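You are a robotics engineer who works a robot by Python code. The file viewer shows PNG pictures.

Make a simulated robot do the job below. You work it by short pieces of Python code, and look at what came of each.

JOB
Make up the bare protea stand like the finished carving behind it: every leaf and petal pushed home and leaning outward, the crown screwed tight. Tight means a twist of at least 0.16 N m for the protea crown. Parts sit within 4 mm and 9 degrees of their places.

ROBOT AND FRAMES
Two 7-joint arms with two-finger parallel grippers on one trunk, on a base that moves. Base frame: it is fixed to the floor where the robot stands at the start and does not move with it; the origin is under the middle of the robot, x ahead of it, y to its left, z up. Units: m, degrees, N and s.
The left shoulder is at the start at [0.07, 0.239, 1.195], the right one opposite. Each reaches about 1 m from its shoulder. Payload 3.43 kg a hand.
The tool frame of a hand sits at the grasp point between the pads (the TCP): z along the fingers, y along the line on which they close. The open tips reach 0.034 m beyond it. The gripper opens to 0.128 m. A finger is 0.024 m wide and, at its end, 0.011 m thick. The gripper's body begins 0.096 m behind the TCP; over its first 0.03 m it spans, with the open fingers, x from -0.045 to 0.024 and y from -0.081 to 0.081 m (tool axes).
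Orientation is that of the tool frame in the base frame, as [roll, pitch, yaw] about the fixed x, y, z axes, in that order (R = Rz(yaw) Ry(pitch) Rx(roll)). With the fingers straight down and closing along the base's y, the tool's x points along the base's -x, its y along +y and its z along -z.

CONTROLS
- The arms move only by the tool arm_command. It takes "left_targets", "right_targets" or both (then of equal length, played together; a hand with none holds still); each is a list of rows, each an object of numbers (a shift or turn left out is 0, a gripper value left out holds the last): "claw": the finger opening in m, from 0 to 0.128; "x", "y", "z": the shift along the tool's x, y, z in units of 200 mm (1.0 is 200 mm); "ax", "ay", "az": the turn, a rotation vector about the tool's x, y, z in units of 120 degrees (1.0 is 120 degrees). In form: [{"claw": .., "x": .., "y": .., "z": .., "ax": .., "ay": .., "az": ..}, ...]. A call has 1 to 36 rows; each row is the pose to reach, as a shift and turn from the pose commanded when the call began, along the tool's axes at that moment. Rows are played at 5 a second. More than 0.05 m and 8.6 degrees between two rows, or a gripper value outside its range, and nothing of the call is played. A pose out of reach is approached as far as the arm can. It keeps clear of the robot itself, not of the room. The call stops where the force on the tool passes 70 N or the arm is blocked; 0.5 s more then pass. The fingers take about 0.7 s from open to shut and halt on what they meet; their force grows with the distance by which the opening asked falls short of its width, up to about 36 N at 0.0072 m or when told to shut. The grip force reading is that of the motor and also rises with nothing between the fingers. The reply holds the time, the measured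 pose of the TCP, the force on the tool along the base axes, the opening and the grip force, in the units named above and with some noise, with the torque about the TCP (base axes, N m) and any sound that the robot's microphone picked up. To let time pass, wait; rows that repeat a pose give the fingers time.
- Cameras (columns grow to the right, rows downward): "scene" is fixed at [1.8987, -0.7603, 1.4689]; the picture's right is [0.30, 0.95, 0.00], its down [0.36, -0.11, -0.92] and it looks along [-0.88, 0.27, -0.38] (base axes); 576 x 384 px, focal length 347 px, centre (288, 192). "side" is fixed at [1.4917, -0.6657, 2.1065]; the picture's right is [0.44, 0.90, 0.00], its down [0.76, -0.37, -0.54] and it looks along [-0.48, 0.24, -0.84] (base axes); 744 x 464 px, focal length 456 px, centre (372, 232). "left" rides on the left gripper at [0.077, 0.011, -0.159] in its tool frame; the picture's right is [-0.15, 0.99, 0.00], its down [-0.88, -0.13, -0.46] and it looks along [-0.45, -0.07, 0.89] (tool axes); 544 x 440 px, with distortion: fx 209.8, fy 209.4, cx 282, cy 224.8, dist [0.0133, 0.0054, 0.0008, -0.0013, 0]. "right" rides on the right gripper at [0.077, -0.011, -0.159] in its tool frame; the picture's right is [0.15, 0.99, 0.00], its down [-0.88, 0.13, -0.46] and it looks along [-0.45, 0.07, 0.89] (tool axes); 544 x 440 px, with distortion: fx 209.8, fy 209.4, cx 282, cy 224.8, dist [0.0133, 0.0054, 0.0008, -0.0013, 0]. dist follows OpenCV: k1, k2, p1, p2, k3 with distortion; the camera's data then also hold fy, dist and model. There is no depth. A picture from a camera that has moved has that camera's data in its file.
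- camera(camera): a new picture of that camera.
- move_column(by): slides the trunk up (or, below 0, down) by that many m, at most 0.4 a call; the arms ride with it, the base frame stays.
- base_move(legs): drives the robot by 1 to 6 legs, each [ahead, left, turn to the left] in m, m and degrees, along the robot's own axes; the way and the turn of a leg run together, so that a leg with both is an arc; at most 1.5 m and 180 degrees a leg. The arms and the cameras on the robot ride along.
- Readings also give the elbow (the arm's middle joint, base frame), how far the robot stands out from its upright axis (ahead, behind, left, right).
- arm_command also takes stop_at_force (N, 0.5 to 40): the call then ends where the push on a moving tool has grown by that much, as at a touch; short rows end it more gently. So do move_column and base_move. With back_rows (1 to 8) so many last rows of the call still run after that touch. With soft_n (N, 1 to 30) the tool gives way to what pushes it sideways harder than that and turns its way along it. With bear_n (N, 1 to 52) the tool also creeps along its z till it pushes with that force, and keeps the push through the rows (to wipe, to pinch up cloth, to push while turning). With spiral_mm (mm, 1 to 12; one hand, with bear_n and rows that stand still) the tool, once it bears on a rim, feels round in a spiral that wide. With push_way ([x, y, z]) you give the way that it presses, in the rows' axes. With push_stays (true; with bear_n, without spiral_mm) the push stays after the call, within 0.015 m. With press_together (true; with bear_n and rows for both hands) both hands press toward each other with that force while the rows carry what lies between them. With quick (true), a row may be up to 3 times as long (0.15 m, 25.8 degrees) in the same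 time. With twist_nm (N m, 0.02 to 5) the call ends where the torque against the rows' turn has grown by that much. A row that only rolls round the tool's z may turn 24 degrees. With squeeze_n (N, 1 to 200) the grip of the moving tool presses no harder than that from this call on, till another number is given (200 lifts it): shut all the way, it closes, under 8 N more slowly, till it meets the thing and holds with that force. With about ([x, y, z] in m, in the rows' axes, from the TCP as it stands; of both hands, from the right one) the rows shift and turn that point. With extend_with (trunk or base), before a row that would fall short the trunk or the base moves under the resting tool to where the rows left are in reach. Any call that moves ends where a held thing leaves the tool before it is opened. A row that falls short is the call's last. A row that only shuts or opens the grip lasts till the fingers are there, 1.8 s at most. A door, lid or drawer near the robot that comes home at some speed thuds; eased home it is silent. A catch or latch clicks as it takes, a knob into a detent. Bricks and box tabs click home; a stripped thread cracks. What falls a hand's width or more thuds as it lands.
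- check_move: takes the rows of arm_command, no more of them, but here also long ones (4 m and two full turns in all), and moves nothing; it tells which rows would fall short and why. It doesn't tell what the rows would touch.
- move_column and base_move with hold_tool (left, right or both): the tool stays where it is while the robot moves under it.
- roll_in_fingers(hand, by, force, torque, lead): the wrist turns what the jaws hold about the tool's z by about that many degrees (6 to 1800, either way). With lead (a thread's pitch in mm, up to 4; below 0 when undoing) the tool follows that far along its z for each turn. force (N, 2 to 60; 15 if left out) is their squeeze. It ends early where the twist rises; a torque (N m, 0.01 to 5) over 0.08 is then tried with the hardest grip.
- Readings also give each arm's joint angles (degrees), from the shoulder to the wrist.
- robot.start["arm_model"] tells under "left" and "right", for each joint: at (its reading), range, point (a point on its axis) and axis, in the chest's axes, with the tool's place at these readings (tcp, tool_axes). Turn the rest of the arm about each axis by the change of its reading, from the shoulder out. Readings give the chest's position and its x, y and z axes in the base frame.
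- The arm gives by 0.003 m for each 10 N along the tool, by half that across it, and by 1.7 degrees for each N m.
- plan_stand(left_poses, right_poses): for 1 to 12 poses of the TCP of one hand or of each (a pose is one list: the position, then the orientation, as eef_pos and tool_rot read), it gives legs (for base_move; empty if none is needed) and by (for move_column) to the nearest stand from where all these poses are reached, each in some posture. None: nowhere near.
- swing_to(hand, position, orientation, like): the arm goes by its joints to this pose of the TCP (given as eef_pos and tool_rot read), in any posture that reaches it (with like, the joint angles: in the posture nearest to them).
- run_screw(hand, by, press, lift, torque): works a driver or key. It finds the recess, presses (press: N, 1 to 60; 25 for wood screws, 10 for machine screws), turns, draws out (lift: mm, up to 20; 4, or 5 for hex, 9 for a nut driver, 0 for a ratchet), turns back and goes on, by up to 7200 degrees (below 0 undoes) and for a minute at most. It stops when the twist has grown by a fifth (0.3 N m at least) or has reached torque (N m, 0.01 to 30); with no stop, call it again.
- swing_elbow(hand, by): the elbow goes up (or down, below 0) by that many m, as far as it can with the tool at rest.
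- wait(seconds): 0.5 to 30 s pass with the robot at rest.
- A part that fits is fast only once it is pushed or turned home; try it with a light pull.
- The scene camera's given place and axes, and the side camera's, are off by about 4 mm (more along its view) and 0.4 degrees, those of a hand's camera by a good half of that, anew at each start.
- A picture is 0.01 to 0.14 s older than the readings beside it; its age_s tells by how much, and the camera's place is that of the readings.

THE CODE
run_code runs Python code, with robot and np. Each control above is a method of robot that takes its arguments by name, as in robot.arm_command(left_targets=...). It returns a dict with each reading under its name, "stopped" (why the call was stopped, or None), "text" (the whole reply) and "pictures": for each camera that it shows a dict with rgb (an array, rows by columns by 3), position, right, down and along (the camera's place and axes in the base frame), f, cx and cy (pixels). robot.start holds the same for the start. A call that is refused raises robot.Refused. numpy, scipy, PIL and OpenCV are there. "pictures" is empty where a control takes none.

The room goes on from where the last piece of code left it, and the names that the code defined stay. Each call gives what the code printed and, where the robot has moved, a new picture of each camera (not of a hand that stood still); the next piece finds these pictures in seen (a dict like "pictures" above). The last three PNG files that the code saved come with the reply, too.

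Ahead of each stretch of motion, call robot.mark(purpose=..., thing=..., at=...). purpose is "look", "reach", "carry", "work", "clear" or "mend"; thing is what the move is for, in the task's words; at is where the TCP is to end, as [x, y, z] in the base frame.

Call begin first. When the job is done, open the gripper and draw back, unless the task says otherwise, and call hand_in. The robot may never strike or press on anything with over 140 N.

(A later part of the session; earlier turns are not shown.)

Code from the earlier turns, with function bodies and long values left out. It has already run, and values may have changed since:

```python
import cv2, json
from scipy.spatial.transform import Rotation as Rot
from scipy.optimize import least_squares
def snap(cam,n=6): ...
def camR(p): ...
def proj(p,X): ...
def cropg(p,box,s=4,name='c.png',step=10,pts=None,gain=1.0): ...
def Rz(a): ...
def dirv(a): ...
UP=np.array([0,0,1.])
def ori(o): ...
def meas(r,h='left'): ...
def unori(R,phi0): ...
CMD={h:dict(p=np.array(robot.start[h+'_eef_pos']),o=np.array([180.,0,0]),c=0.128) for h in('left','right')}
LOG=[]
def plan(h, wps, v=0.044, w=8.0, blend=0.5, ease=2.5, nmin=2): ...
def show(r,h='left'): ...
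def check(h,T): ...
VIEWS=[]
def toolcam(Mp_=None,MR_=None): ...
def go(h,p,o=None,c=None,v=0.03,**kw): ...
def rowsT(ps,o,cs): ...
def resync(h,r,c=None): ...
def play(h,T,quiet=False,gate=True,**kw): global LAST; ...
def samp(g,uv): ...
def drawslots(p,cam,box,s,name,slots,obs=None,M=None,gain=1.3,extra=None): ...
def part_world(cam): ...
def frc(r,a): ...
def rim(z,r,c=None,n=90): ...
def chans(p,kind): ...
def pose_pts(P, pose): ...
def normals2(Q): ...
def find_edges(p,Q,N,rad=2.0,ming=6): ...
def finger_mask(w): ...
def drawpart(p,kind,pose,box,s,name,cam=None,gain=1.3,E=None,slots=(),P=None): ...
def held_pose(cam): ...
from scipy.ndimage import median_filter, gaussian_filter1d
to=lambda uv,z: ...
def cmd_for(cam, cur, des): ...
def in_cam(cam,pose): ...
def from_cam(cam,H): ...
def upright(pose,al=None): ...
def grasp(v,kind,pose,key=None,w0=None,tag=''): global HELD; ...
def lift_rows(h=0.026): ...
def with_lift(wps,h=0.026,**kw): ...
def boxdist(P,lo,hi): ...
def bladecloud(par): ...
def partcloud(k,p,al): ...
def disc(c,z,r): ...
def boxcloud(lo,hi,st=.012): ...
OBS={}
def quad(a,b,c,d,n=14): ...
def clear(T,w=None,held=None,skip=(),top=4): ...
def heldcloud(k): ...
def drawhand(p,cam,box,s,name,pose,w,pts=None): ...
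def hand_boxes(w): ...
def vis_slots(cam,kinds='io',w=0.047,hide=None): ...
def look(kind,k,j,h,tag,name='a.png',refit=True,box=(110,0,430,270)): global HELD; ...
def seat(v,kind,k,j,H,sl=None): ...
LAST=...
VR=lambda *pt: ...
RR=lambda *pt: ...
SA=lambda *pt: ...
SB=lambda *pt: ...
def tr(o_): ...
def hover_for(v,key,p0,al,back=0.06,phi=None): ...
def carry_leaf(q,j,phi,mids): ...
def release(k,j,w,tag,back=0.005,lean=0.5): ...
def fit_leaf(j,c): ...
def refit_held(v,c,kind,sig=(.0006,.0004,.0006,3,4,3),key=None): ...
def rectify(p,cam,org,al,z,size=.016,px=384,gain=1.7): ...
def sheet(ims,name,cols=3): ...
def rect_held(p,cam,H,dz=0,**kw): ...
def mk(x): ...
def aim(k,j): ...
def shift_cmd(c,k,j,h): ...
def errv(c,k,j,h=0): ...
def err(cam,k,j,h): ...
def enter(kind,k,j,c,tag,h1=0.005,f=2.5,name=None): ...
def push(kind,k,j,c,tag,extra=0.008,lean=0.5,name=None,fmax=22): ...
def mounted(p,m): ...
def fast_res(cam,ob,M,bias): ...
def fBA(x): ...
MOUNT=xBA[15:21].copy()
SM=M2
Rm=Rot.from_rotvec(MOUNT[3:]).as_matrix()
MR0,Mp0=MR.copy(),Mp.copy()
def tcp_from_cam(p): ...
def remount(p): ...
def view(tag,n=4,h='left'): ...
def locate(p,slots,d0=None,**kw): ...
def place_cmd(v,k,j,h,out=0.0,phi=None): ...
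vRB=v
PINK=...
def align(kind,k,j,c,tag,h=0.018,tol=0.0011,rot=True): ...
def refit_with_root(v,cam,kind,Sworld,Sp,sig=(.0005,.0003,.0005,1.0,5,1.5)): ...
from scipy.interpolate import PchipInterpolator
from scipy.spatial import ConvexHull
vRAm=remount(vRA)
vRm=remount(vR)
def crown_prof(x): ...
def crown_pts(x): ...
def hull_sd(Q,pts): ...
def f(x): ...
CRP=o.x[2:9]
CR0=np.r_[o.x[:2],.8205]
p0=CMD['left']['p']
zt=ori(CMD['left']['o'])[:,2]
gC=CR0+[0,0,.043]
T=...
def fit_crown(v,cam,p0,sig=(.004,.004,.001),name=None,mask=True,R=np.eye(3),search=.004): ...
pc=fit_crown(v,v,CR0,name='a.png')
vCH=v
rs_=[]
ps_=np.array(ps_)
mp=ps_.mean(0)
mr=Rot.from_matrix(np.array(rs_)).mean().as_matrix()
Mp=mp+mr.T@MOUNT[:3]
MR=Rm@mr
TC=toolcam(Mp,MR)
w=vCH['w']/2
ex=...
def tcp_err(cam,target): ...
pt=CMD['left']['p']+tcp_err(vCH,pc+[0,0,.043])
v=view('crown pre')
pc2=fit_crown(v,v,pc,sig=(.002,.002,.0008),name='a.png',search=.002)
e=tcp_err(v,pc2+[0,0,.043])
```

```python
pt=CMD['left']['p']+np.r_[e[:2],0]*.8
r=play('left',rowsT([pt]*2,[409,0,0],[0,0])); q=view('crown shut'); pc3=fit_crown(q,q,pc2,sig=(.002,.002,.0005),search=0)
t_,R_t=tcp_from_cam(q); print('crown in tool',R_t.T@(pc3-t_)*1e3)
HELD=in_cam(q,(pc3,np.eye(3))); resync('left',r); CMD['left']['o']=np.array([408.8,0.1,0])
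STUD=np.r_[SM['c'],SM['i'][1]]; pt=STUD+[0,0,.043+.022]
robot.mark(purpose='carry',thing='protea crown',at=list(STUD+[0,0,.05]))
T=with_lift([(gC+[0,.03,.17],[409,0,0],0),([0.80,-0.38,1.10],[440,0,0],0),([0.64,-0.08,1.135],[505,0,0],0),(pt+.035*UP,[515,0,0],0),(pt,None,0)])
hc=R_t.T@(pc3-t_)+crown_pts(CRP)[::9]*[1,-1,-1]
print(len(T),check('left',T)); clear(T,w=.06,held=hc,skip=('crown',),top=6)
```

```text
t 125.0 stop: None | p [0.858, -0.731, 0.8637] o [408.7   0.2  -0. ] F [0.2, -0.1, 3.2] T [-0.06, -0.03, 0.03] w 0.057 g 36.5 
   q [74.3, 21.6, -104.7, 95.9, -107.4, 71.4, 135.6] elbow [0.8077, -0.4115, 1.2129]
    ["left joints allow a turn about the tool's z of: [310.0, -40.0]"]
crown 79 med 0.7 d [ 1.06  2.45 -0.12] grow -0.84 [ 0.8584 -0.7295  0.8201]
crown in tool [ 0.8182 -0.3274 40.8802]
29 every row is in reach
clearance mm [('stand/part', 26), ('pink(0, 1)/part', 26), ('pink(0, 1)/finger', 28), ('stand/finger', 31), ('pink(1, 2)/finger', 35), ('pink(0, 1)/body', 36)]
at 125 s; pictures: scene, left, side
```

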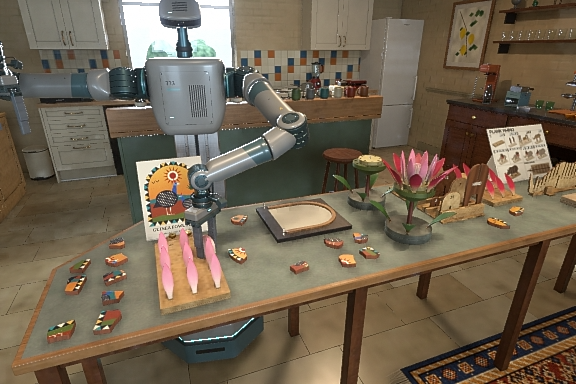

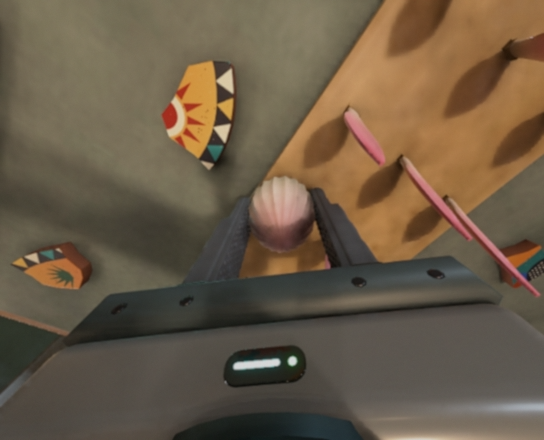

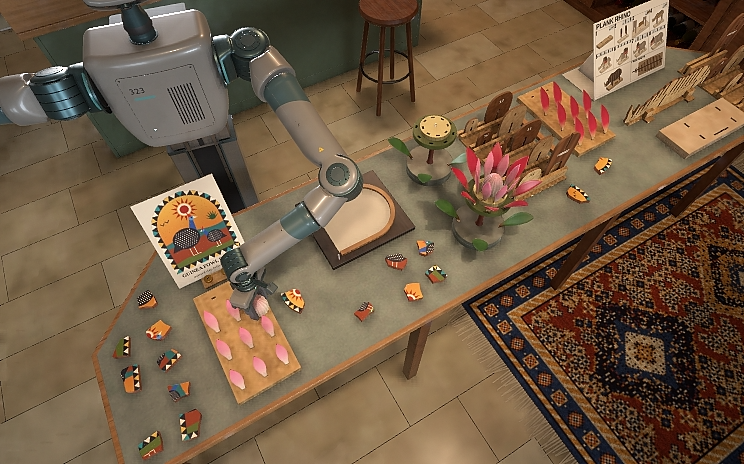

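```python
r=play('left',T); v=view('crown over')
CT=np.array([0,-.0002,.043])
def crown_mask(cam):
    t_,R_t=tcp_from_cam(cam); Q=proj(cam,t_+R_t@CT+crown_pts(CRP)); m=np.zeros((440,544),np.uint8); cv2.fillConvexPoly(m,cv2.convexHull(Q.round().astype(np.int32)),1); return cv2.dilate(m,np.ones((7,7),np.uint8))
def look_crown(tag,name=None):
    v=view(tag); sl=vis_slots(v,w=v['w'],hide=crown_mask(v)); c=locate(v,sl); t_,R_t=tcp_from_cam(c)
    pcr=fit_crown(v,c,t_+R_t@CT,sig=(.001,.001,.0003),search=0); print(len(sl),'slots; crown in tool',(R_t.T@(pcr-t_)*1e3).round(2),'stud - crown',((STUD-pcr)*1e3).round(2),'stud - axis',((STUD-t_-R_t@CT)*1e3).round(2),'tilt',unori(R_t,CMD['left']['o'][0]).round(2))
    if name: drawslots(v,c,(170,90,400,290),4,name,sl,v['ob'])
    return v,c,pcr
v,c,pcr=look_crown('crown over','a.png')
s1=snap('scene',6); cropg(s1,(345,125,395,175),14,'b.png')
```

```text
t 132.0 stop: None | p [0.5915, 0.0157, 1.0823] o [514.9   0.1  -0.1] F [1.1, 0.6, -0.1] T [0.04, 0.01, 0.0] w 0.057 g 35.7 
   q [96.4, 120.6, -95.2, 101.9, -93.0, 91.0, 143.9] elbow [0.2692, -0.0801, 1.3126]
    ["left joints allow a turn about the tool's z of: [310.0, -30.0]"]
pnp 46 pts rms 0.18 med 0.13 bias -0.36 d [ 1.97 -0.47 -1.14 -0.01 -0.02 -0.01]
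crown 82 med 0.28 d [0.76 0.16 0.02] grow 0.08 [0.5949 0.0136 1.0389]
7 slots; crown in tool [-0.62  0.27 42.98] stud - crown [ -3.96   0.34 -19.81] stud - axis [ -3.2    0.5  -19.79] tilt [514.76   0.08  -0.12]
at 132 s; pictures: scene, left, side, a.png, b.png
```

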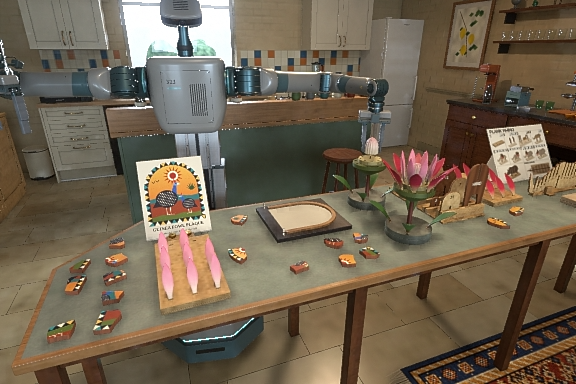

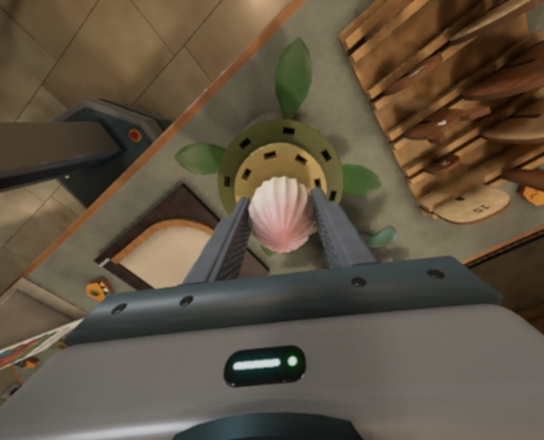

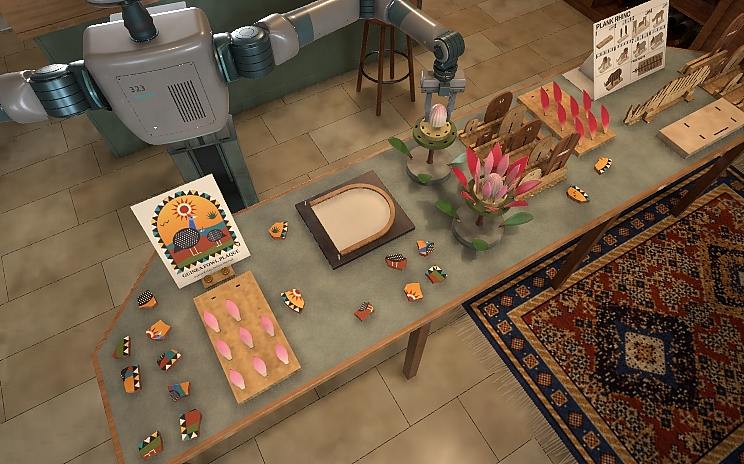

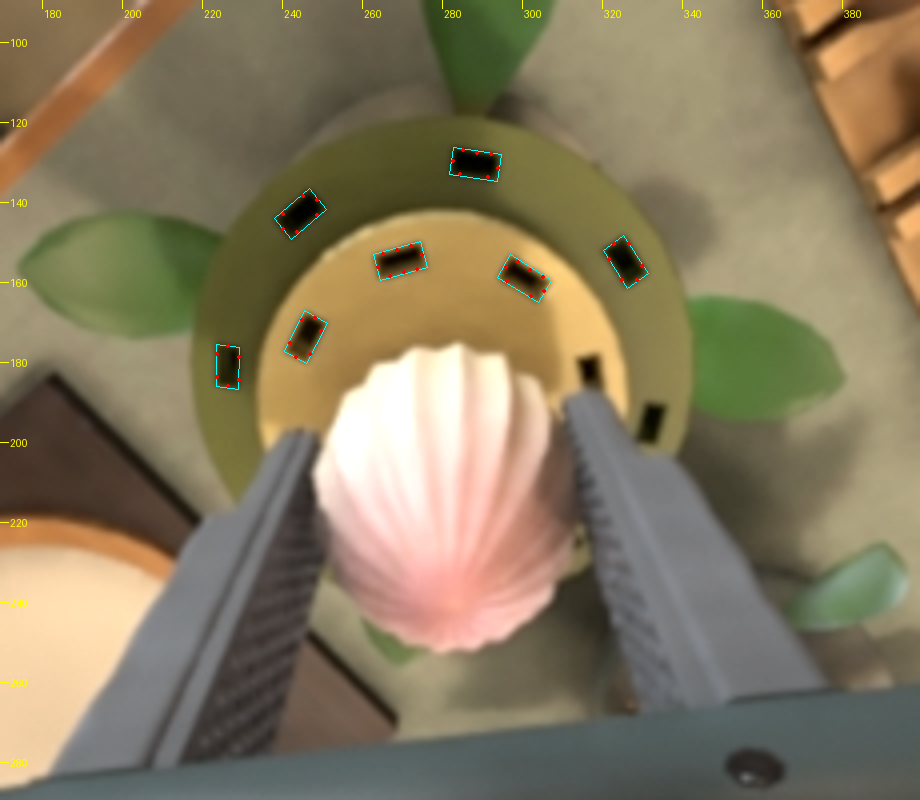

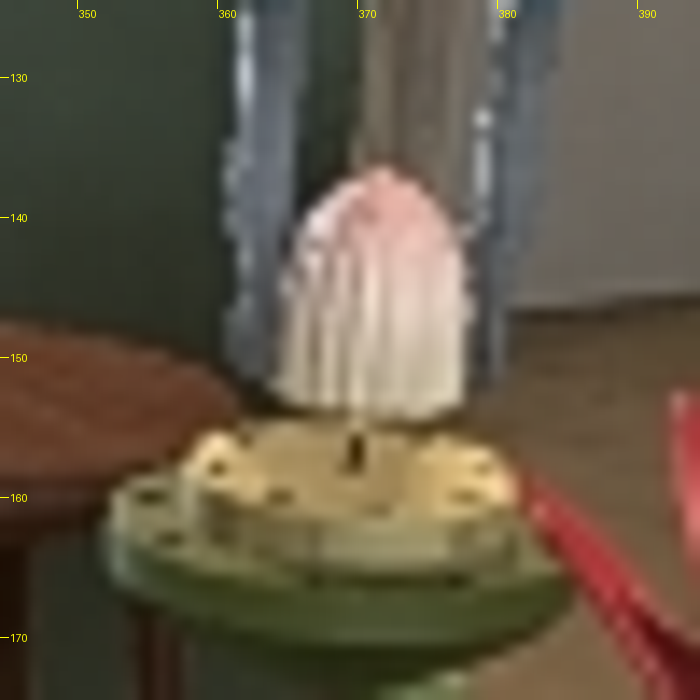

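```python
CT=np.array([-.0002,0,.043]); oC=CMD['left']['o'].copy()
def crown_err(c): t_,R_t=tcp_from_cam(c); return STUD-t_-R_t@CT
robot.mark(purpose='work',thing='protea crown',at=list(STUD+[0,0,.044]))
pt=CMD['left']['p']+crown_err(c)+.014*UP
r=play('left',rowsT([pt+.003*UP,pt],oC,[0,0]),quiet=True); v,c,pcr=look_crown('crown')
e=crown_err(c); top=CMD['left']['p']+np.r_[e[:2],0]*(0.7 if np.linalg.norm(e[:2])>.0005 else 0)
r=play('left',rowsT([top-d*UP for d in(.001,.003,.006,.009,.012,.015)],oC,[0]*6),stop_at_force=4); v,c,pcr=look_crown('crown')
s1=snap('scene',6); cropg(s1,(345,125,395,175),12,'b.png')
```

```text
pnp 48 pts rms 0.17 med 0.11 bias -0.36 d [ 2.68 -1.29  0.8  -0.03 -0.03  0.02]
crown 78 med 0.3 d [0.4  0.01 0.01] grow 0.13 [0.5912 0.0135 1.032 ]
7 slots; crown in tool [-0.55  0.18 42.99] stud - crown [ -0.25   0.41 -13.  ] stud - axis [  0.14   0.42 -12.99] tilt [514.71   0.2   -0.1 ]
t 135.0 stop: stopped in row 6 (left hand): the force on the tool changed by as much as was asked; the commanded pose now lies on the row's line, as far along as the tool got | p [0.588, 0.0161, 1.0601] o [514.8   0.1  -0.1] F [-0.3, -0.7, -0.5] T [0.05, 0.01, 0.01] w 0.057 g 35.9 
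   q [96.2, 121.0, -98.2, 101.8, -93.6, 87.7, 143.6] elbow [0.2666, -0.0821, 1.3143]
    ["left joints allow a turn about the tool's z of: [310.0, -30.0]", "stopped in row 6 (left hand): the force on the tool changed by as much as was asked; the commanded pose now lies on the row's line, as far along as the tool got"]
pnp 53 pts rms 0.18 med 0.12 bias -0.35 d [ 0.7  -0.72 -0.14 -0.02 -0.03 -0.02]
crown 82 med 0.36 d [0.42 0.1  0.01] grow 0.06 [0.5911 0.0143 1.0182]
7 slots; crown in tool [-0.54  0.27 42.99] stud - crown [-0.12 -0.39  0.83] stud - axis [ 0.3  -0.29  0.84] tilt [514.79   0.21  -0.09]
at 135 s; pictures: scene, left, side, b.png
```

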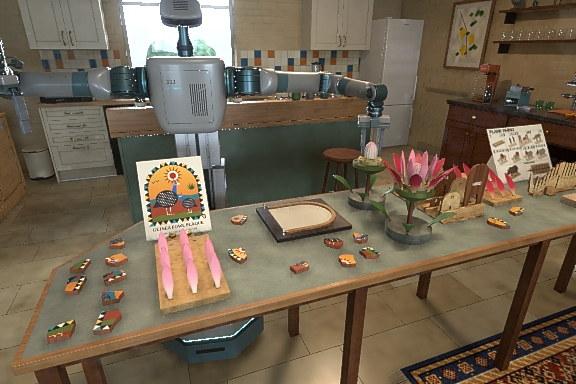

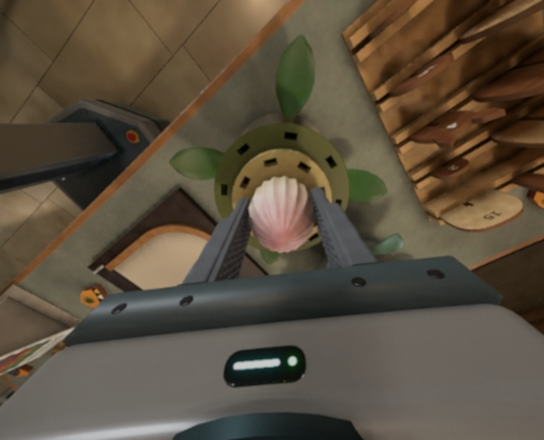

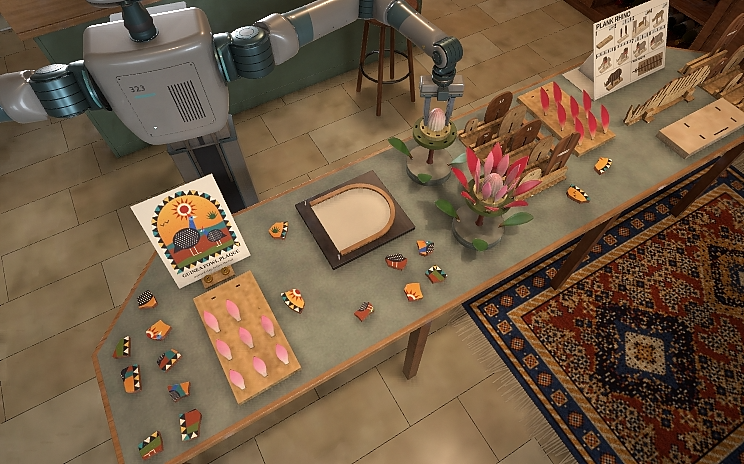

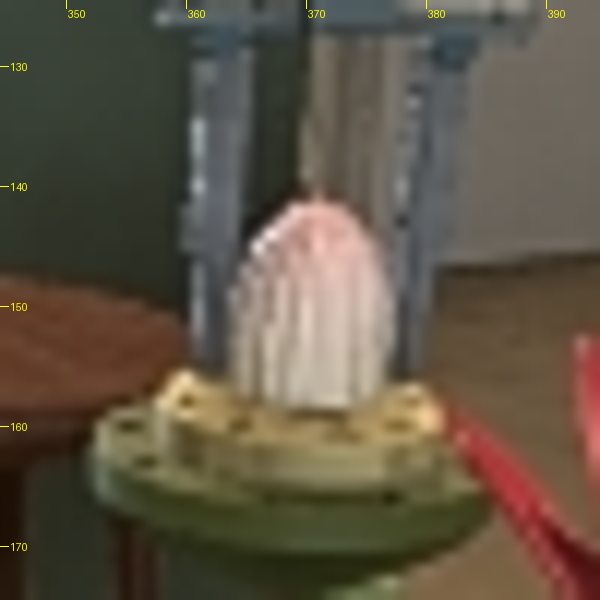

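```python
def roll_rows(total,step,claw,dz=0):
    n=int(np.ceil(abs(total)/step)); return [dict(az=total*(i+1)/n/120,z=dz*(i+1)/n/.2,claw=claw) for i in range(n)]
def after(r,dphi):
    global LAST
    LAST=r; LOG.append(r); CMD['left']['o']=CMD['left']['o']+[dphi,0,0]; resync('left',r); show(r)
r=robot.arm_command(left_targets=roll_rows(295,14,0),bear_n=4,twist_nm=0.1,squeeze_n=12)
after(r,-295 if not r['stopped'] else -150)
v,c,pcr=look_crown('crown')
s1=snap('scene',6); cropg(s1,(345,125,395,175),12,'b.png')
```

```text
t 140.0 stop: None | p [0.5913, 0.0138, 1.0605] o [220.   -0.1  -0.3] F [2.3, -1.7, 3.3] T [-0.03, 0.03, 0.01] w 0.0575 g 12.0 
   q [77.5, 119.9, -92.5, 101.6, -86.1, 75.6, -151.2] elbow [0.2722, -0.0764, 1.3743]
    ["left joints allow a turn about the tool's z of: [20.0, -320.0]"]
pnp 44 pts rms 0.19 med 0.16 bias -0.32 d [ 0.61  0.81  0.49  0.02 -0.02  0.02]
crown 84 med 0.37 d [-1.04 -1.13 -0.03] grow 0.07 [0.5913 0.014  1.0165]
6 slots; crown in tool [ 1.33 -0.2  43.03] stud - crown [-0.36 -0.09  2.56] stud - axis [-1.4  -1.22  2.54] tilt [219.98  -0.07  -0.34]
at 140 s; pictures: scene, left, side, b.png
```

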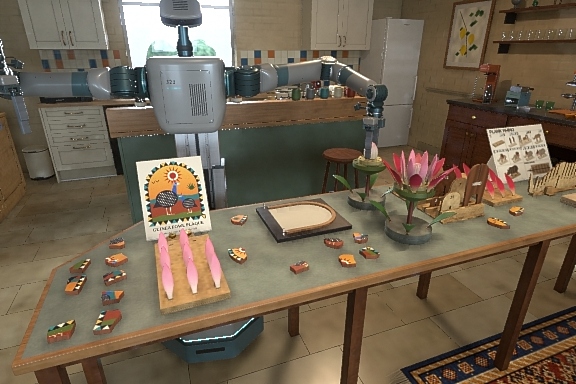

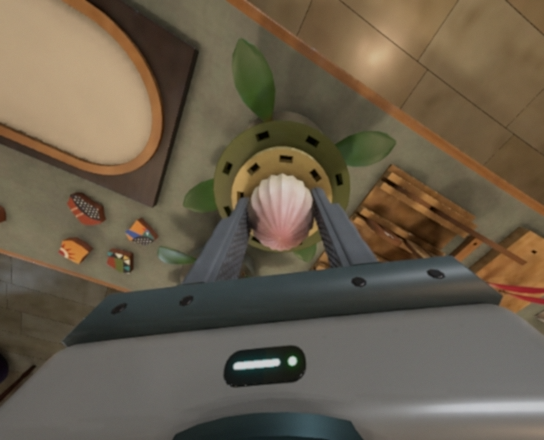

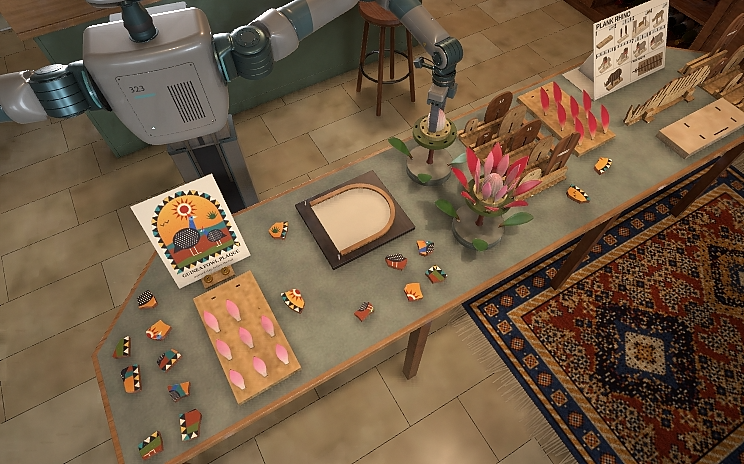

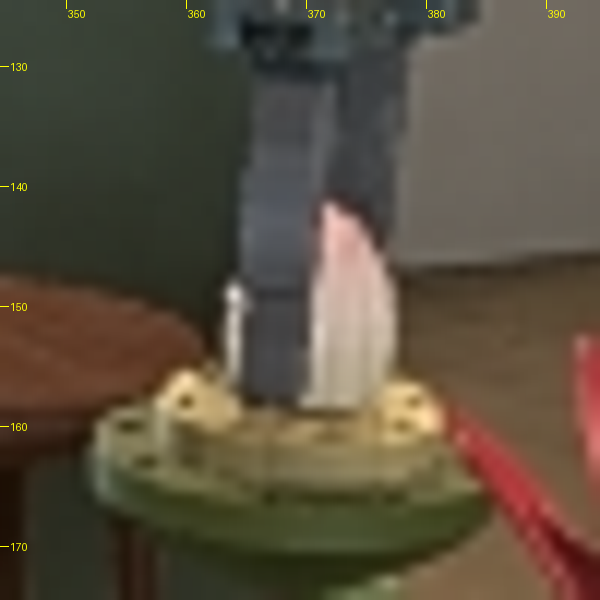

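```python
e=crown_err(c); Rs=ori(CMD['left']['o']); d=Rs.T@np.r_[e[:2]*.6,0.005]/.2
rows=[dict(claw=.070)]+[dict(az=-(23*(i+1))/120,x=d[0]*min(1,(i+1)/4),y=d[1]*min(1,(i+1)/4),z=d[2]*min(1,(i+1)/4),claw=.070) for i in range(10)]
r=robot.arm_command(left_targets=rows,squeeze_n=200); after(r,230); CMD['left']['c']=.07
v,c,pcr=look_crown('crown free')
```

```text
t 143.6 stop: None | p [0.5877, 0.0154, 1.0636] o [450.2   0.4   0.1] F [0.1, -1.1, -0.2] T [0.0, 0.04, 0.0] w 0.0706 g 0.0 
   q [68.8, 120.2, -89.1, 101.8, -82.6, 70.8, 78.4] elbow [0.2837, -0.0813, 1.408]
    ["left joints allow a turn about the tool's z of: [250.0, -90.0]"]
pnp 38 pts rms 0.17 med 0.13 bias -0.29 d [ 0.13 -2.52  0.15 -0.02  0.   -0.04]
crown 99 med 0.74 d [ 2.45  1.84 -0.03] grow -0.16 [0.5909 0.014  1.0199]
5 slots; crown in tool [ 1.63  2.46 43.02] stud - crown [ 0.03 -0.05 -0.86] stud - axis [ 2.48  1.79 -0.88] tilt [450.21   0.27   0.08]
at 144 s; pictures: scene, left, side
```

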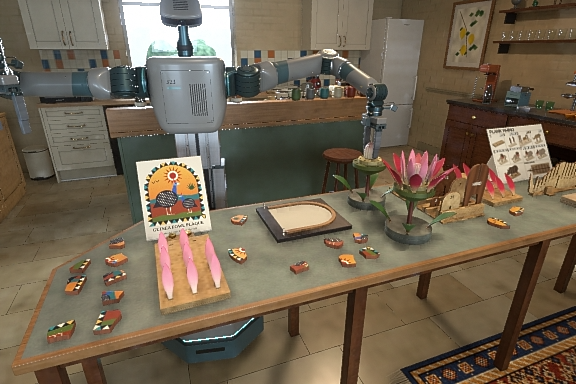

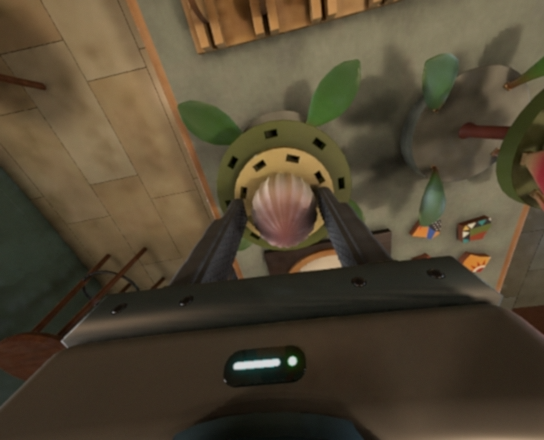

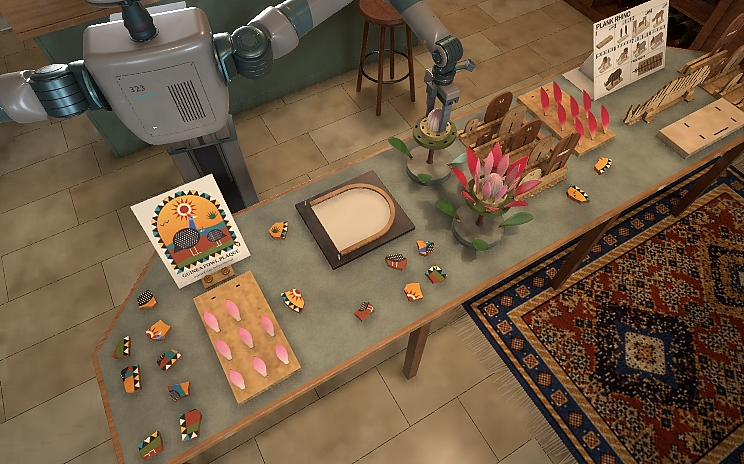

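```python
e=crown_err(c); pt=CMD['left']['p']+np.r_[e[:2]*.85,0]
r=play('left',rowsT([pt],CMD['left']['o']+[0,-.15,0],[.07]),quiet=True,gate=False); v,c,pcr=look_crown('crown free')
if np.linalg.norm(crown_err(c)[:2])<.0013:
    r=robot.roll_in_fingers(hand='left',by=1080,force=15,torque=0.24,lead=1.75); LAST=r; LOG.append(r); print(r['text'])
    p_,R_t=meas(r); CMD['left']=dict(p=p_,o=unori(R_t,r['left_joint angles'][6]+370),c=r['left_grip_width']); v,c,pcr=look_crown('crown free')
    s1=snap('scene',6); cropg(s1,(345,125,395,175),12,'b.png')
```

```text
pnp 38 pts rms 0.16 med 0.1 bias -0.32 d [ 0.38 -1.9  -0.74 -0.02 -0.   -0.03]
crown 107 med 0.59 d [ 1.56  1.67 -0.02] grow -0.37 [0.5912 0.015  1.0205]
5 slots; crown in tool [ 1.47  1.57 43.02] stud - crown [-0.3  -1.03 -1.5 ] stud - axis [ 1.27  0.65 -1.52] tilt [450.03   0.35   0.03]
at 145 s; pictures: scene, side
```

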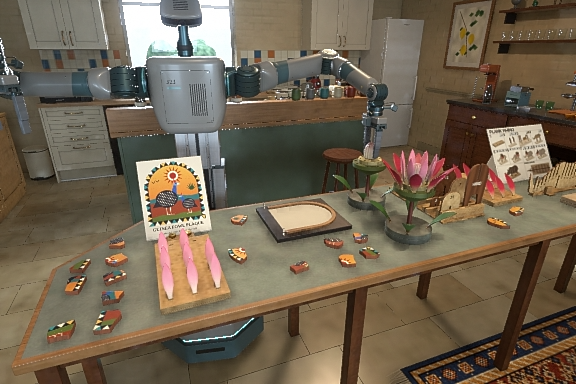

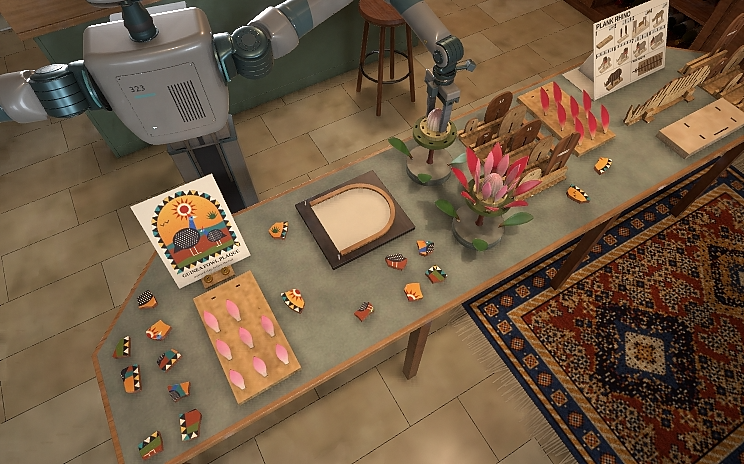

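```python
r=robot.roll_in_fingers(hand='left',by=1080,force=15,torque=0.24,lead=1.75); LAST=r; LOG.append(r); print(r['text'])
p_,R_t=meas(r); CMD['left']=dict(p=p_,o=unori(R_t,r['left_joint angles'][6]+370),c=r['left_grip_width']); v,c,pcr=look_crown('crown free')
s1=snap('scene',6); cropg(s1,(345,125,395,175),12,'b.png')
```

```text
time: 199.8
left_eef_pos: [0.5913, 0.0148, 1.0613]
left_tool_rot: [179.7, 1.0, 11.3]
left_force: [-0.6, 0.1, 0.1]
left_mean force: [-0.42, -0.33, -0.22]
left_wrist_torque: [0.0, 0.02, 0.04]
left_grip_width: 0.0725
left_grasp_force: 0.1
left_joint angles: [20.3, 123.2, -74.2, 101.1, -55.3, 42.6, -13.4]
left_elbow: [0.3904, -0.1053, 1.5384]
right_eef_pos: [0.5507, -1.3014, 1.2423]
right_tool_rot: [179.9, -0.1, 142.5]
right_force: [0.0, -0.1, -0.3]
right_mean force: [-0.12, -0.07, -0.02]
right_wrist_torque: [0.01, 0.03, 0.0]
right_grip_width: 0.1282
right_grasp_force: 0.1
right_joint angles: [109.3, 97.5, -81.7, 123.8, -75.9, 113.9, -121.1]
right_elbow: [0.2543, -1.3848, 1.3326]
trunk travel left (down, up): [-0.819, 0.121]
robot x, y, heading: [0.2978, -0.7153, -7.8]
stands out: [0.385, 0.299, 0.834, 0.739]
chest position: [0.3012, -0.7151, 1.3389]
chest axes: [[0.9909, -0.1349, -0.0011], [0.1349, 0.9909, -0.0003], [0.0011, 0.0001, 1.0]]
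fingers rolled: 772.0
strokes: 7
stopped: the twist at the wrist rose to the torque asked for
pnp 48 pts rms 0.18 med 0.08 bias -0.34 d [-2.17 -0.16 -0.09 -0.02  0.03 -0.01]
crown 108 med 0.42 d [ 3.71  0.23 -0.08] grow -0.7 [0.5923 0.0139 1.0182]
6 slots; crown in tool [ 3.48  0.49 43.02] stud - crown [-1.31  0.06  0.81] stud - axis [2.39 0.3  0.73] tilt [371.27   0.97   0.28]
at 200 s; pictures: scene, left, side, b.png
```

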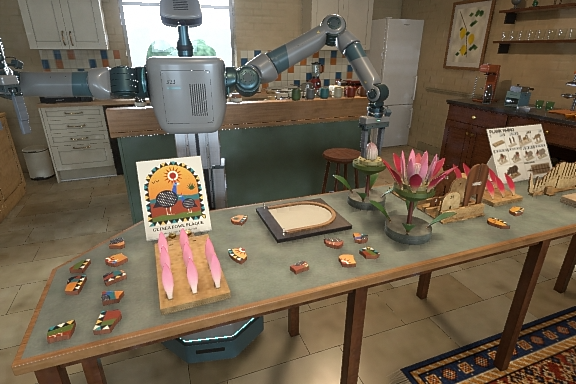

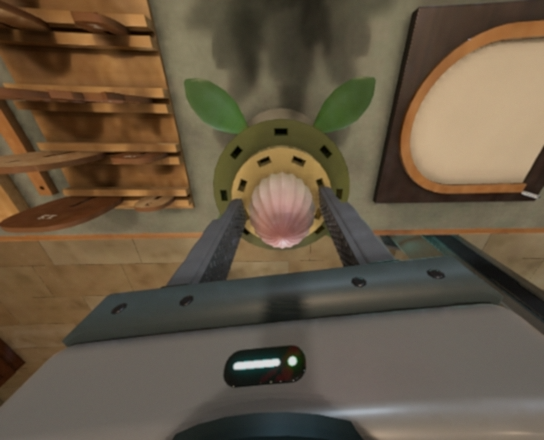

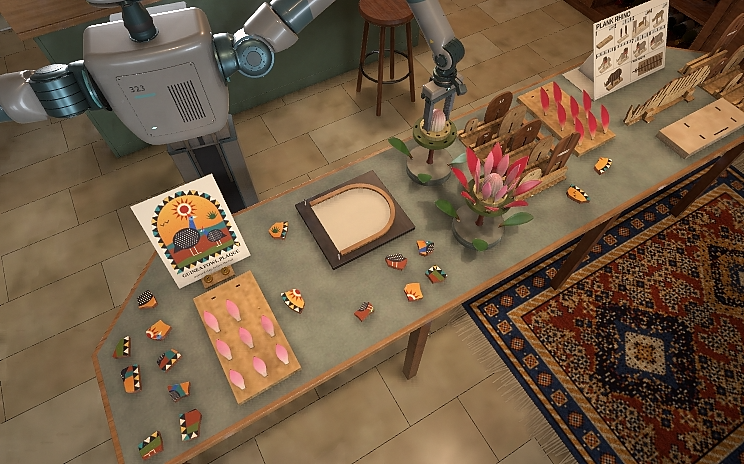

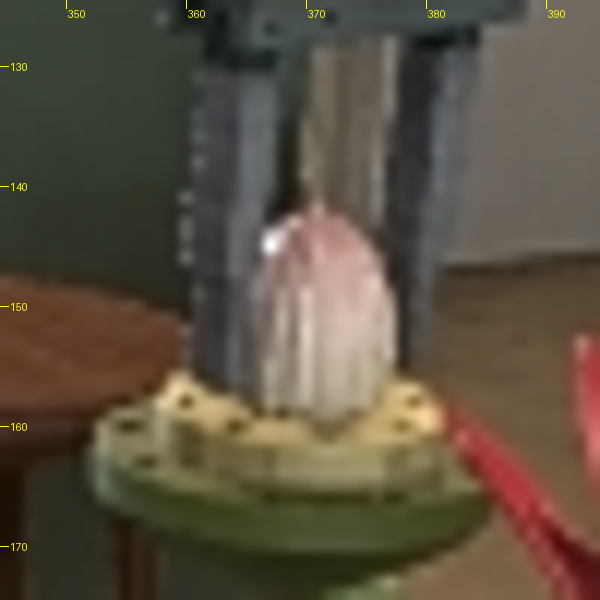

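```python
OBS['crown']=crown_pts(CRP)[::3]+STUD
vCP=[q_ for q_ in VIEWS if q_['tag']=='crown pre'][0]
cropg(vCP,(335,90,544,300),5,'a.png',gain=1.3)
cropg(vCH,(305,0,544,265),4.2,'b.png',gain=1.2)
```

```text
at 200 s; pictures: a.png, b.png
```

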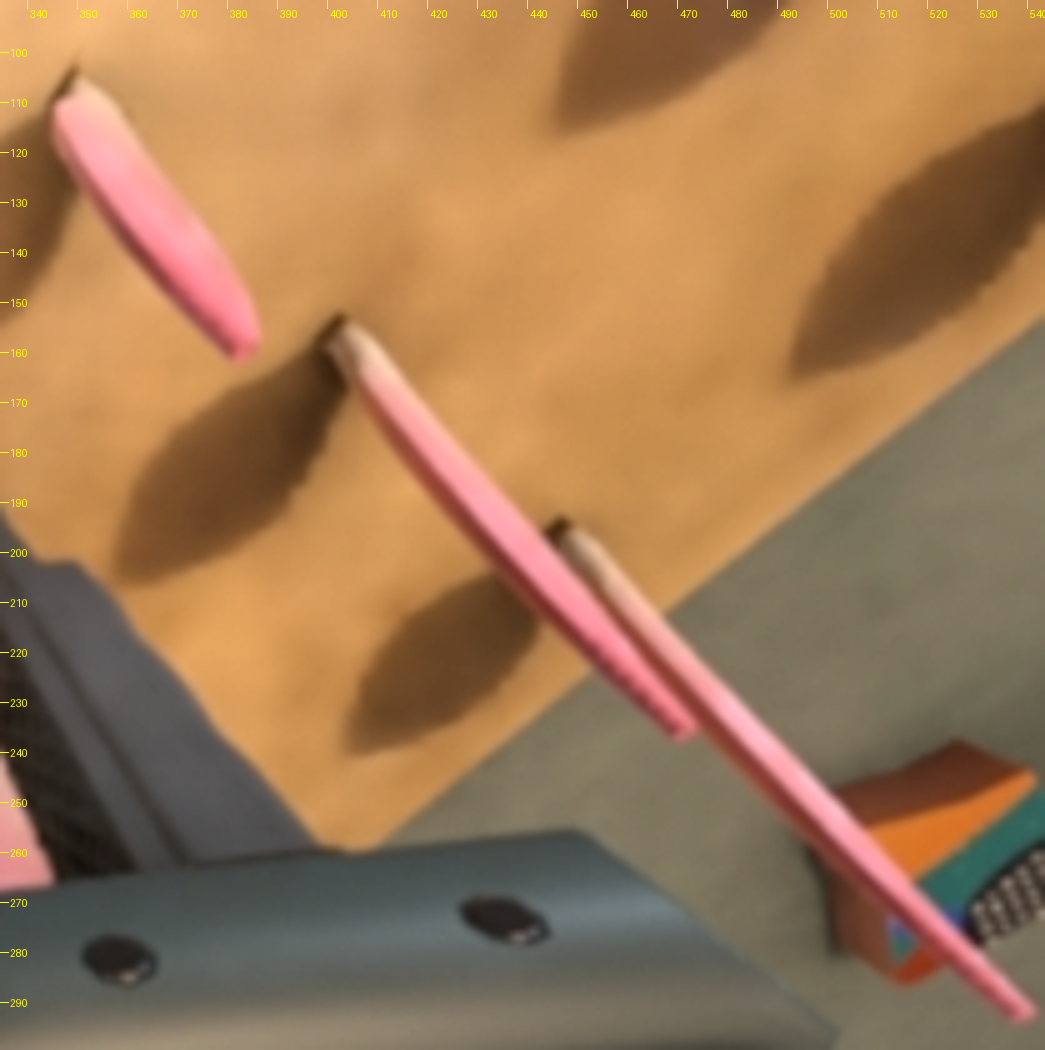

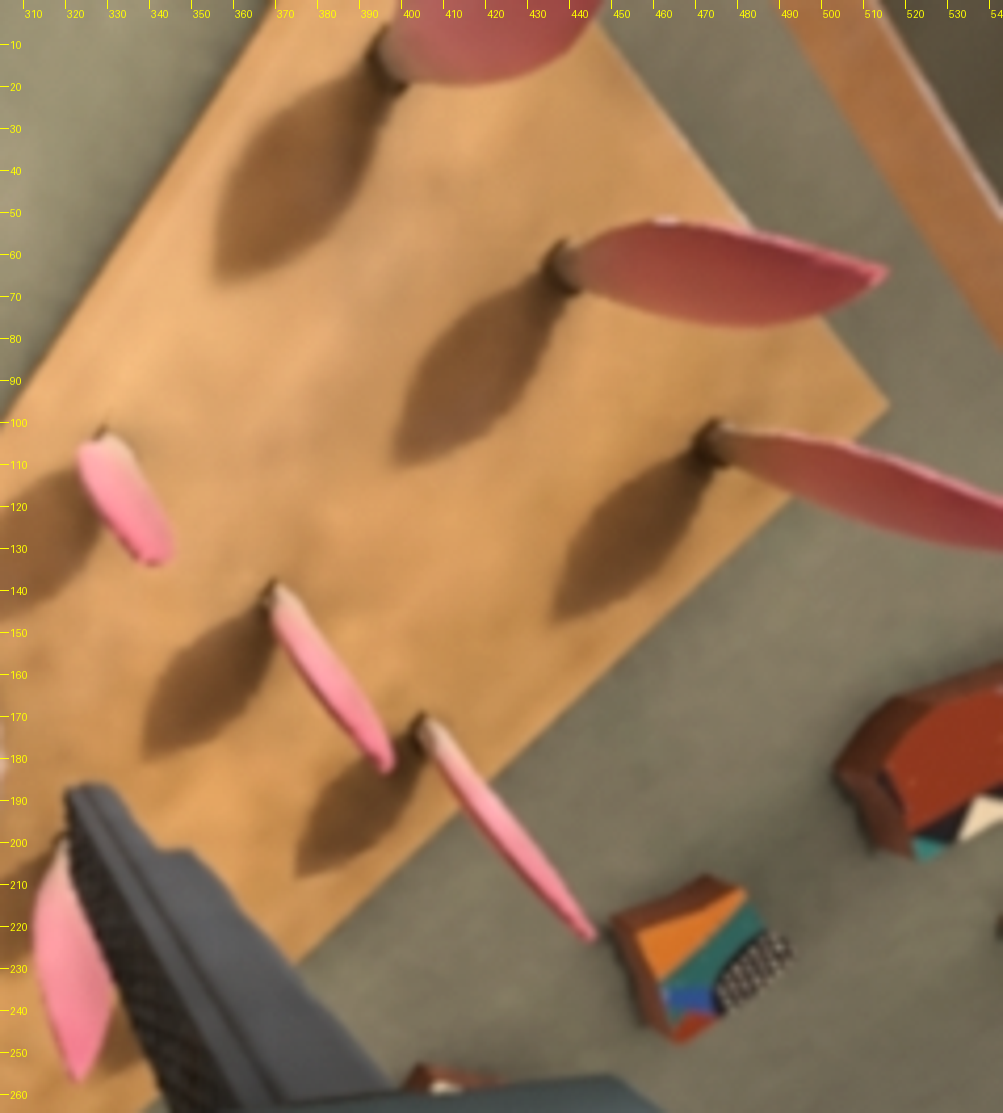

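```python
SK=np.array([0,.12,.3,.5,.7,.87,1.0])
def mesh(sh,tang=False,ns=26,nt=14):
    a0,a1,Lb,t0,t1,cup=sh[:6]; W=sh[6:13]
    s=np.r_[np.linspace(0,.92,ns-4),.945,.965,.985,1.]; sf=np.linspace(0,1,200); ang=np.radians(a0+(a1-a0)*sf)
    x=np.interp(s,sf,np.cumsum(np.sin(ang))-np.sin(ang[0]))*Lb/199; z=np.interp(s,sf,np.cumsum(np.cos(ang))-np.cos(ang[0]))*Lb/199; an=np.radians(a0+(a1-a0)*s)
    w=PchipInterpolator(SK,W)(s); th=t0+(t1-t0)*s**3; u=np.linspace(0,2*np.pi,nt,endpoint=False)
    yy=w[:,None]*np.cos(u); nn=th[:,None]*np.sin(u)-cup*(yy/.015)**2
    V=np.stack([x[:,None]+nn*np.cos(an)[:,None],yy,z[:,None]-nn*np.sin(an)[:,None]],-1)
    return V
TANG=np.array([[[sx*.003,sy*.006,z] for sx,sy in[(1,1),(1,0),(1,-1),(0,-1),(-1,-1),(-1,0),(-1,1),(0,1)]] for z in np.linspace(-.015,0,6)])
def outline(cam,pose,V,extra=None,step=2.5,S=4):
    parts=[V]+([extra] if extra is not None else []); Qs=[proj(cam,pose_pts(P.reshape(-1,3),pose)).reshape(P.shape[0],-1,2) for P in parts]
    allQ=np.concatenate([Q.reshape(-1,2) for Q in Qs]); lo=np.floor(allQ.min(0))-3; sz=((allQ.max(0)+3-lo)*S).astype(int); 
    if sz.max()>4000: return None
    m=np.zeros((sz[1],sz[0]),np.uint8)
    for Q in Qs:
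        for i in range(len(Q)-1): cv2.fillConvexPoly(m,cv2.convexHull((((Q[i:i+2].reshape(-1,2)-lo)*S)*16).round().astype(np.int32)),1,shift=4)
    C_=max(cv2.findContours(m,cv2.RETR_EXTERNAL,cv2.CHAIN_APPROX_NONE)[0],key=len)[:,0]/S+lo
    C_=gaussian_filter1d(C_,4,axis=0,mode='wrap'); N=normals2(C_); k=max(1,int(step*S)); C_,N=C_[::k],N[::k]
    # tie each outline point to a point on a lengthwise edge of the mesh
    idx=[];off=0
    for Q in Qs:
        n,t=Q.shape[:2]; g=np.arange(n*t).reshape(n,t)+off; idx+=[np.c_[g[:-1].ravel(),g[1:].ravel()],np.c_[g.ravel(),np.roll(g,1,1).ravel()]]; off+=n*t
    idx=np.concatenate(idx); a_,b_=allQ[idx[:,0]],allQ[idx[:,1]]; d=b_-a_; tt=np.clip(((C_[:,None]-a_)*d).sum(2)/np.maximum((d*d).sum(1),1e-9),0,1)
    D=np.linalg.norm(a_+tt[...,None]*d-C_[:,None],axis=2); j=D.argmin(1); return idx[j],tt[np.arange(len(j)),j],N
def tied(Vs,tie): P=np.concatenate([P_.reshape(-1,3) for P_ in Vs if P_ is not None]); return P[tie[0][:,0]]*(1-tie[1])[:,None]+P[tie[0][:,1]]*tie[1][:,None]
def search_xy(v,cam,pose,P,N,kind,rng,ok,step=.001,ins=1.5):
    g=chans(v,kind); best=(-99,None)
    for dx in np.arange(-rng,rng+1e-9,step):
        for dy in np.arange(-rng,rng+1e-9,step):
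            Q=proj(cam,pose_pts(P+[dx,dy,0],pose)); s=np.sum(np.clip(samp(g,Q-ins*N)-samp(g,Q+ins*N),-.1,.1)*ok)
            if s>best[0]: best=(s,np.array([dx,dy,0]))
    return best[1]
shP=np.array([11,15,.110,.003,.002,0,.005,.008,.013,.015,.0135,.008,.001])
vRAs=remount([q_ for q_ in VIEWS if q_['tag']=='RA shut'][0])
data=[(vCH,[(1,0),(1,1),(1,2),(2,1),(2,0)]),(vCP,[(1,0),(1,1),(1,2)]),(vRAm,[(0,0),(0,1)]),(vRB,[(0,0),(0,1)]),(vRm,[(2,0),(2,1),(2,2)])]
keys=sorted(PINK); Z0=.8215
def unp(x):
    sh=x[:13]; org=x[13:16]; yaw=x[16]; sx,sy=x[17:19]; dv=x[19:19+3*len(data)].reshape(-1,3); tl=x[19+3*len(data):].reshape(-1,3)
    return sh,{k:(org+k[0]*sx*dirv(yaw)+k[1]*sy*dirv(yaw+90),Rz(yaw+180)@Rot.from_rotvec(np.radians(tl[n])).as_matrix()) for n,k in enumerate(keys)},dv,tl
x=np.r_[shP,.8695,-.8645,Z0,5,.095,.066,np.zeros(3*len(data)+24)]
for it in range(4):
    sh,ps_,dv,tl=unp(x); V=mesh(sh); ties=[]
    for n,(v_,ks) in enumerate(data):
        for k in ks:
            pose=(ps_[k][0]+dv[n],ps_[k][1]); tie=outline(v_,pose,V); P=tied([V],tie); N=tie[2]; Q=proj(v_,pose_pts(P,pose))
            ok=(P[:,2]>.012)&(Q[:,0]>3)&(Q[:,0]<540)&(Q[:,1]>3)&(samp(finger_mask(v_['w']).astype(float),Q)<.3)|((Q[:,0]>480)&(Q[:,0]<540)&(Q[:,1]>240))
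            if it==0: Q=proj(v_,pose_pts(P+search_xy(v_,v_,pose,P,N,'i',.005,ok),pose))
            d=find_edges(v_,Q,N,3 if it<2 else 2); ok&=~np.isnan(d); ties.append((n,k,(tie[0][ok],tie[1][ok]),Q[ok]+d[ok,None]*N[ok],N[ok]))
    def f(x):
        sh,ps_,dv,tl=unp(x); V=mesh(sh)
        return np.concatenate([((proj(data[n][0],pose_pts(tied([V],t_),(ps_[k][0]+dv[n],ps_[k][1])))-E)*N).sum(1)/.5 for n,k,t_,E,N in ties]+[dv.ravel()/.0008,tl.ravel()/.7,[(x[15]-Z0)/.0007,(x[6]-.005)/.001,x[5]/.001,(x[12]-.001)/.0005]])
    o=least_squares(f,x,loss='soft_l1',x_scale='jac',max_nfev=25); x=o.x; print(it,np.median(np.abs(o.fun))*.5,x[:19])
sh,ps_,dv,tl=unp(x); shP=sh.copy(); print(dv*1e3,tl.T.round(1)); PINK={k:ps_[k][0] for k in keys}; ALP=x[16]+180
V=mesh(shP); print(V.mean(1)[::4].T)
drawslots(vCH,vCH,(305,0,544,240),4,'a.png',[],[(0,0,0,e) for t_ in ties if t_[0]==0 for e in t_[3]],extra=[proj(vCH,pose_pts(tied([V],t_[2]),(ps_[t_[1]][0]+dv[0],ps_[t_[1]][1]))) for t_ in ties if t_[0]==0],gain=1.1)
```

```text
0 0.22884683116939725 [13.8167 14.4132  0.107   0.0019  0.0012 -0.0002  0.0051  0.009   0.0111  0.0142  0.0125  0.0076  0.0019  0.8759 -0.8633  0.8216  4.6802  0.0942  0.0664]
1 0.17164612498930976 [14.9978 12.9279  0.1064  0.002   0.0006  0.0006  0.0052  0.0074  0.0112  0.0142  0.0126  0.0076  0.0019  0.8761 -0.8638  0.8216  4.8712  0.0941  0.0664]
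2 0.14868459916257964 [15.3063 12.8291  0.1068  0.002   0.0006  0.0006  0.0056  0.0072  0.0111  0.0142  0.0126  0.0077  0.0021  0.8763 -0.8637  0.8216  4.9011  0.0938  0.0664]
3 0.14328863668367087 [15.6819 12.5615  0.1068  0.002   0.0005  0.0007  0.0056  0.0072  0.0111  0.0142  0.0127  0.0079  0.0021  0.8765 -0.8638  0.8216  4.9738  0.0938  0.0663]
[[ 0.3572  0.6885 -0.1883]
 [-0.7606 -0.5704  0.5701]
 [-1.1622 -0.0917 -0.2448]
 [ 0.1015  0.5019 -0.1305]
 [ 3.86   -0.4489  0.1972]] [[ 0.1  0.  -1.  -0.6  0.5  0.1 -0.1 -0.1]
 [-0.  -0.1  0.1  0.1  0.2 -0.  -0.2 -0.1]
 [-0.   0.1 -0.2  0.3  1.  -0.8 -0.9 -0.1]]
[[-0.      0.0049  0.0095  0.0141  0.0186  0.023   0.0257]
 [-0.     -0.     -0.     -0.     -0.     -0.     -0.    ]
 [ 0.      0.0181  0.0362  0.0543  0.0725  0.0906  0.102 ]]
at 200 s; pictures: a.png
```

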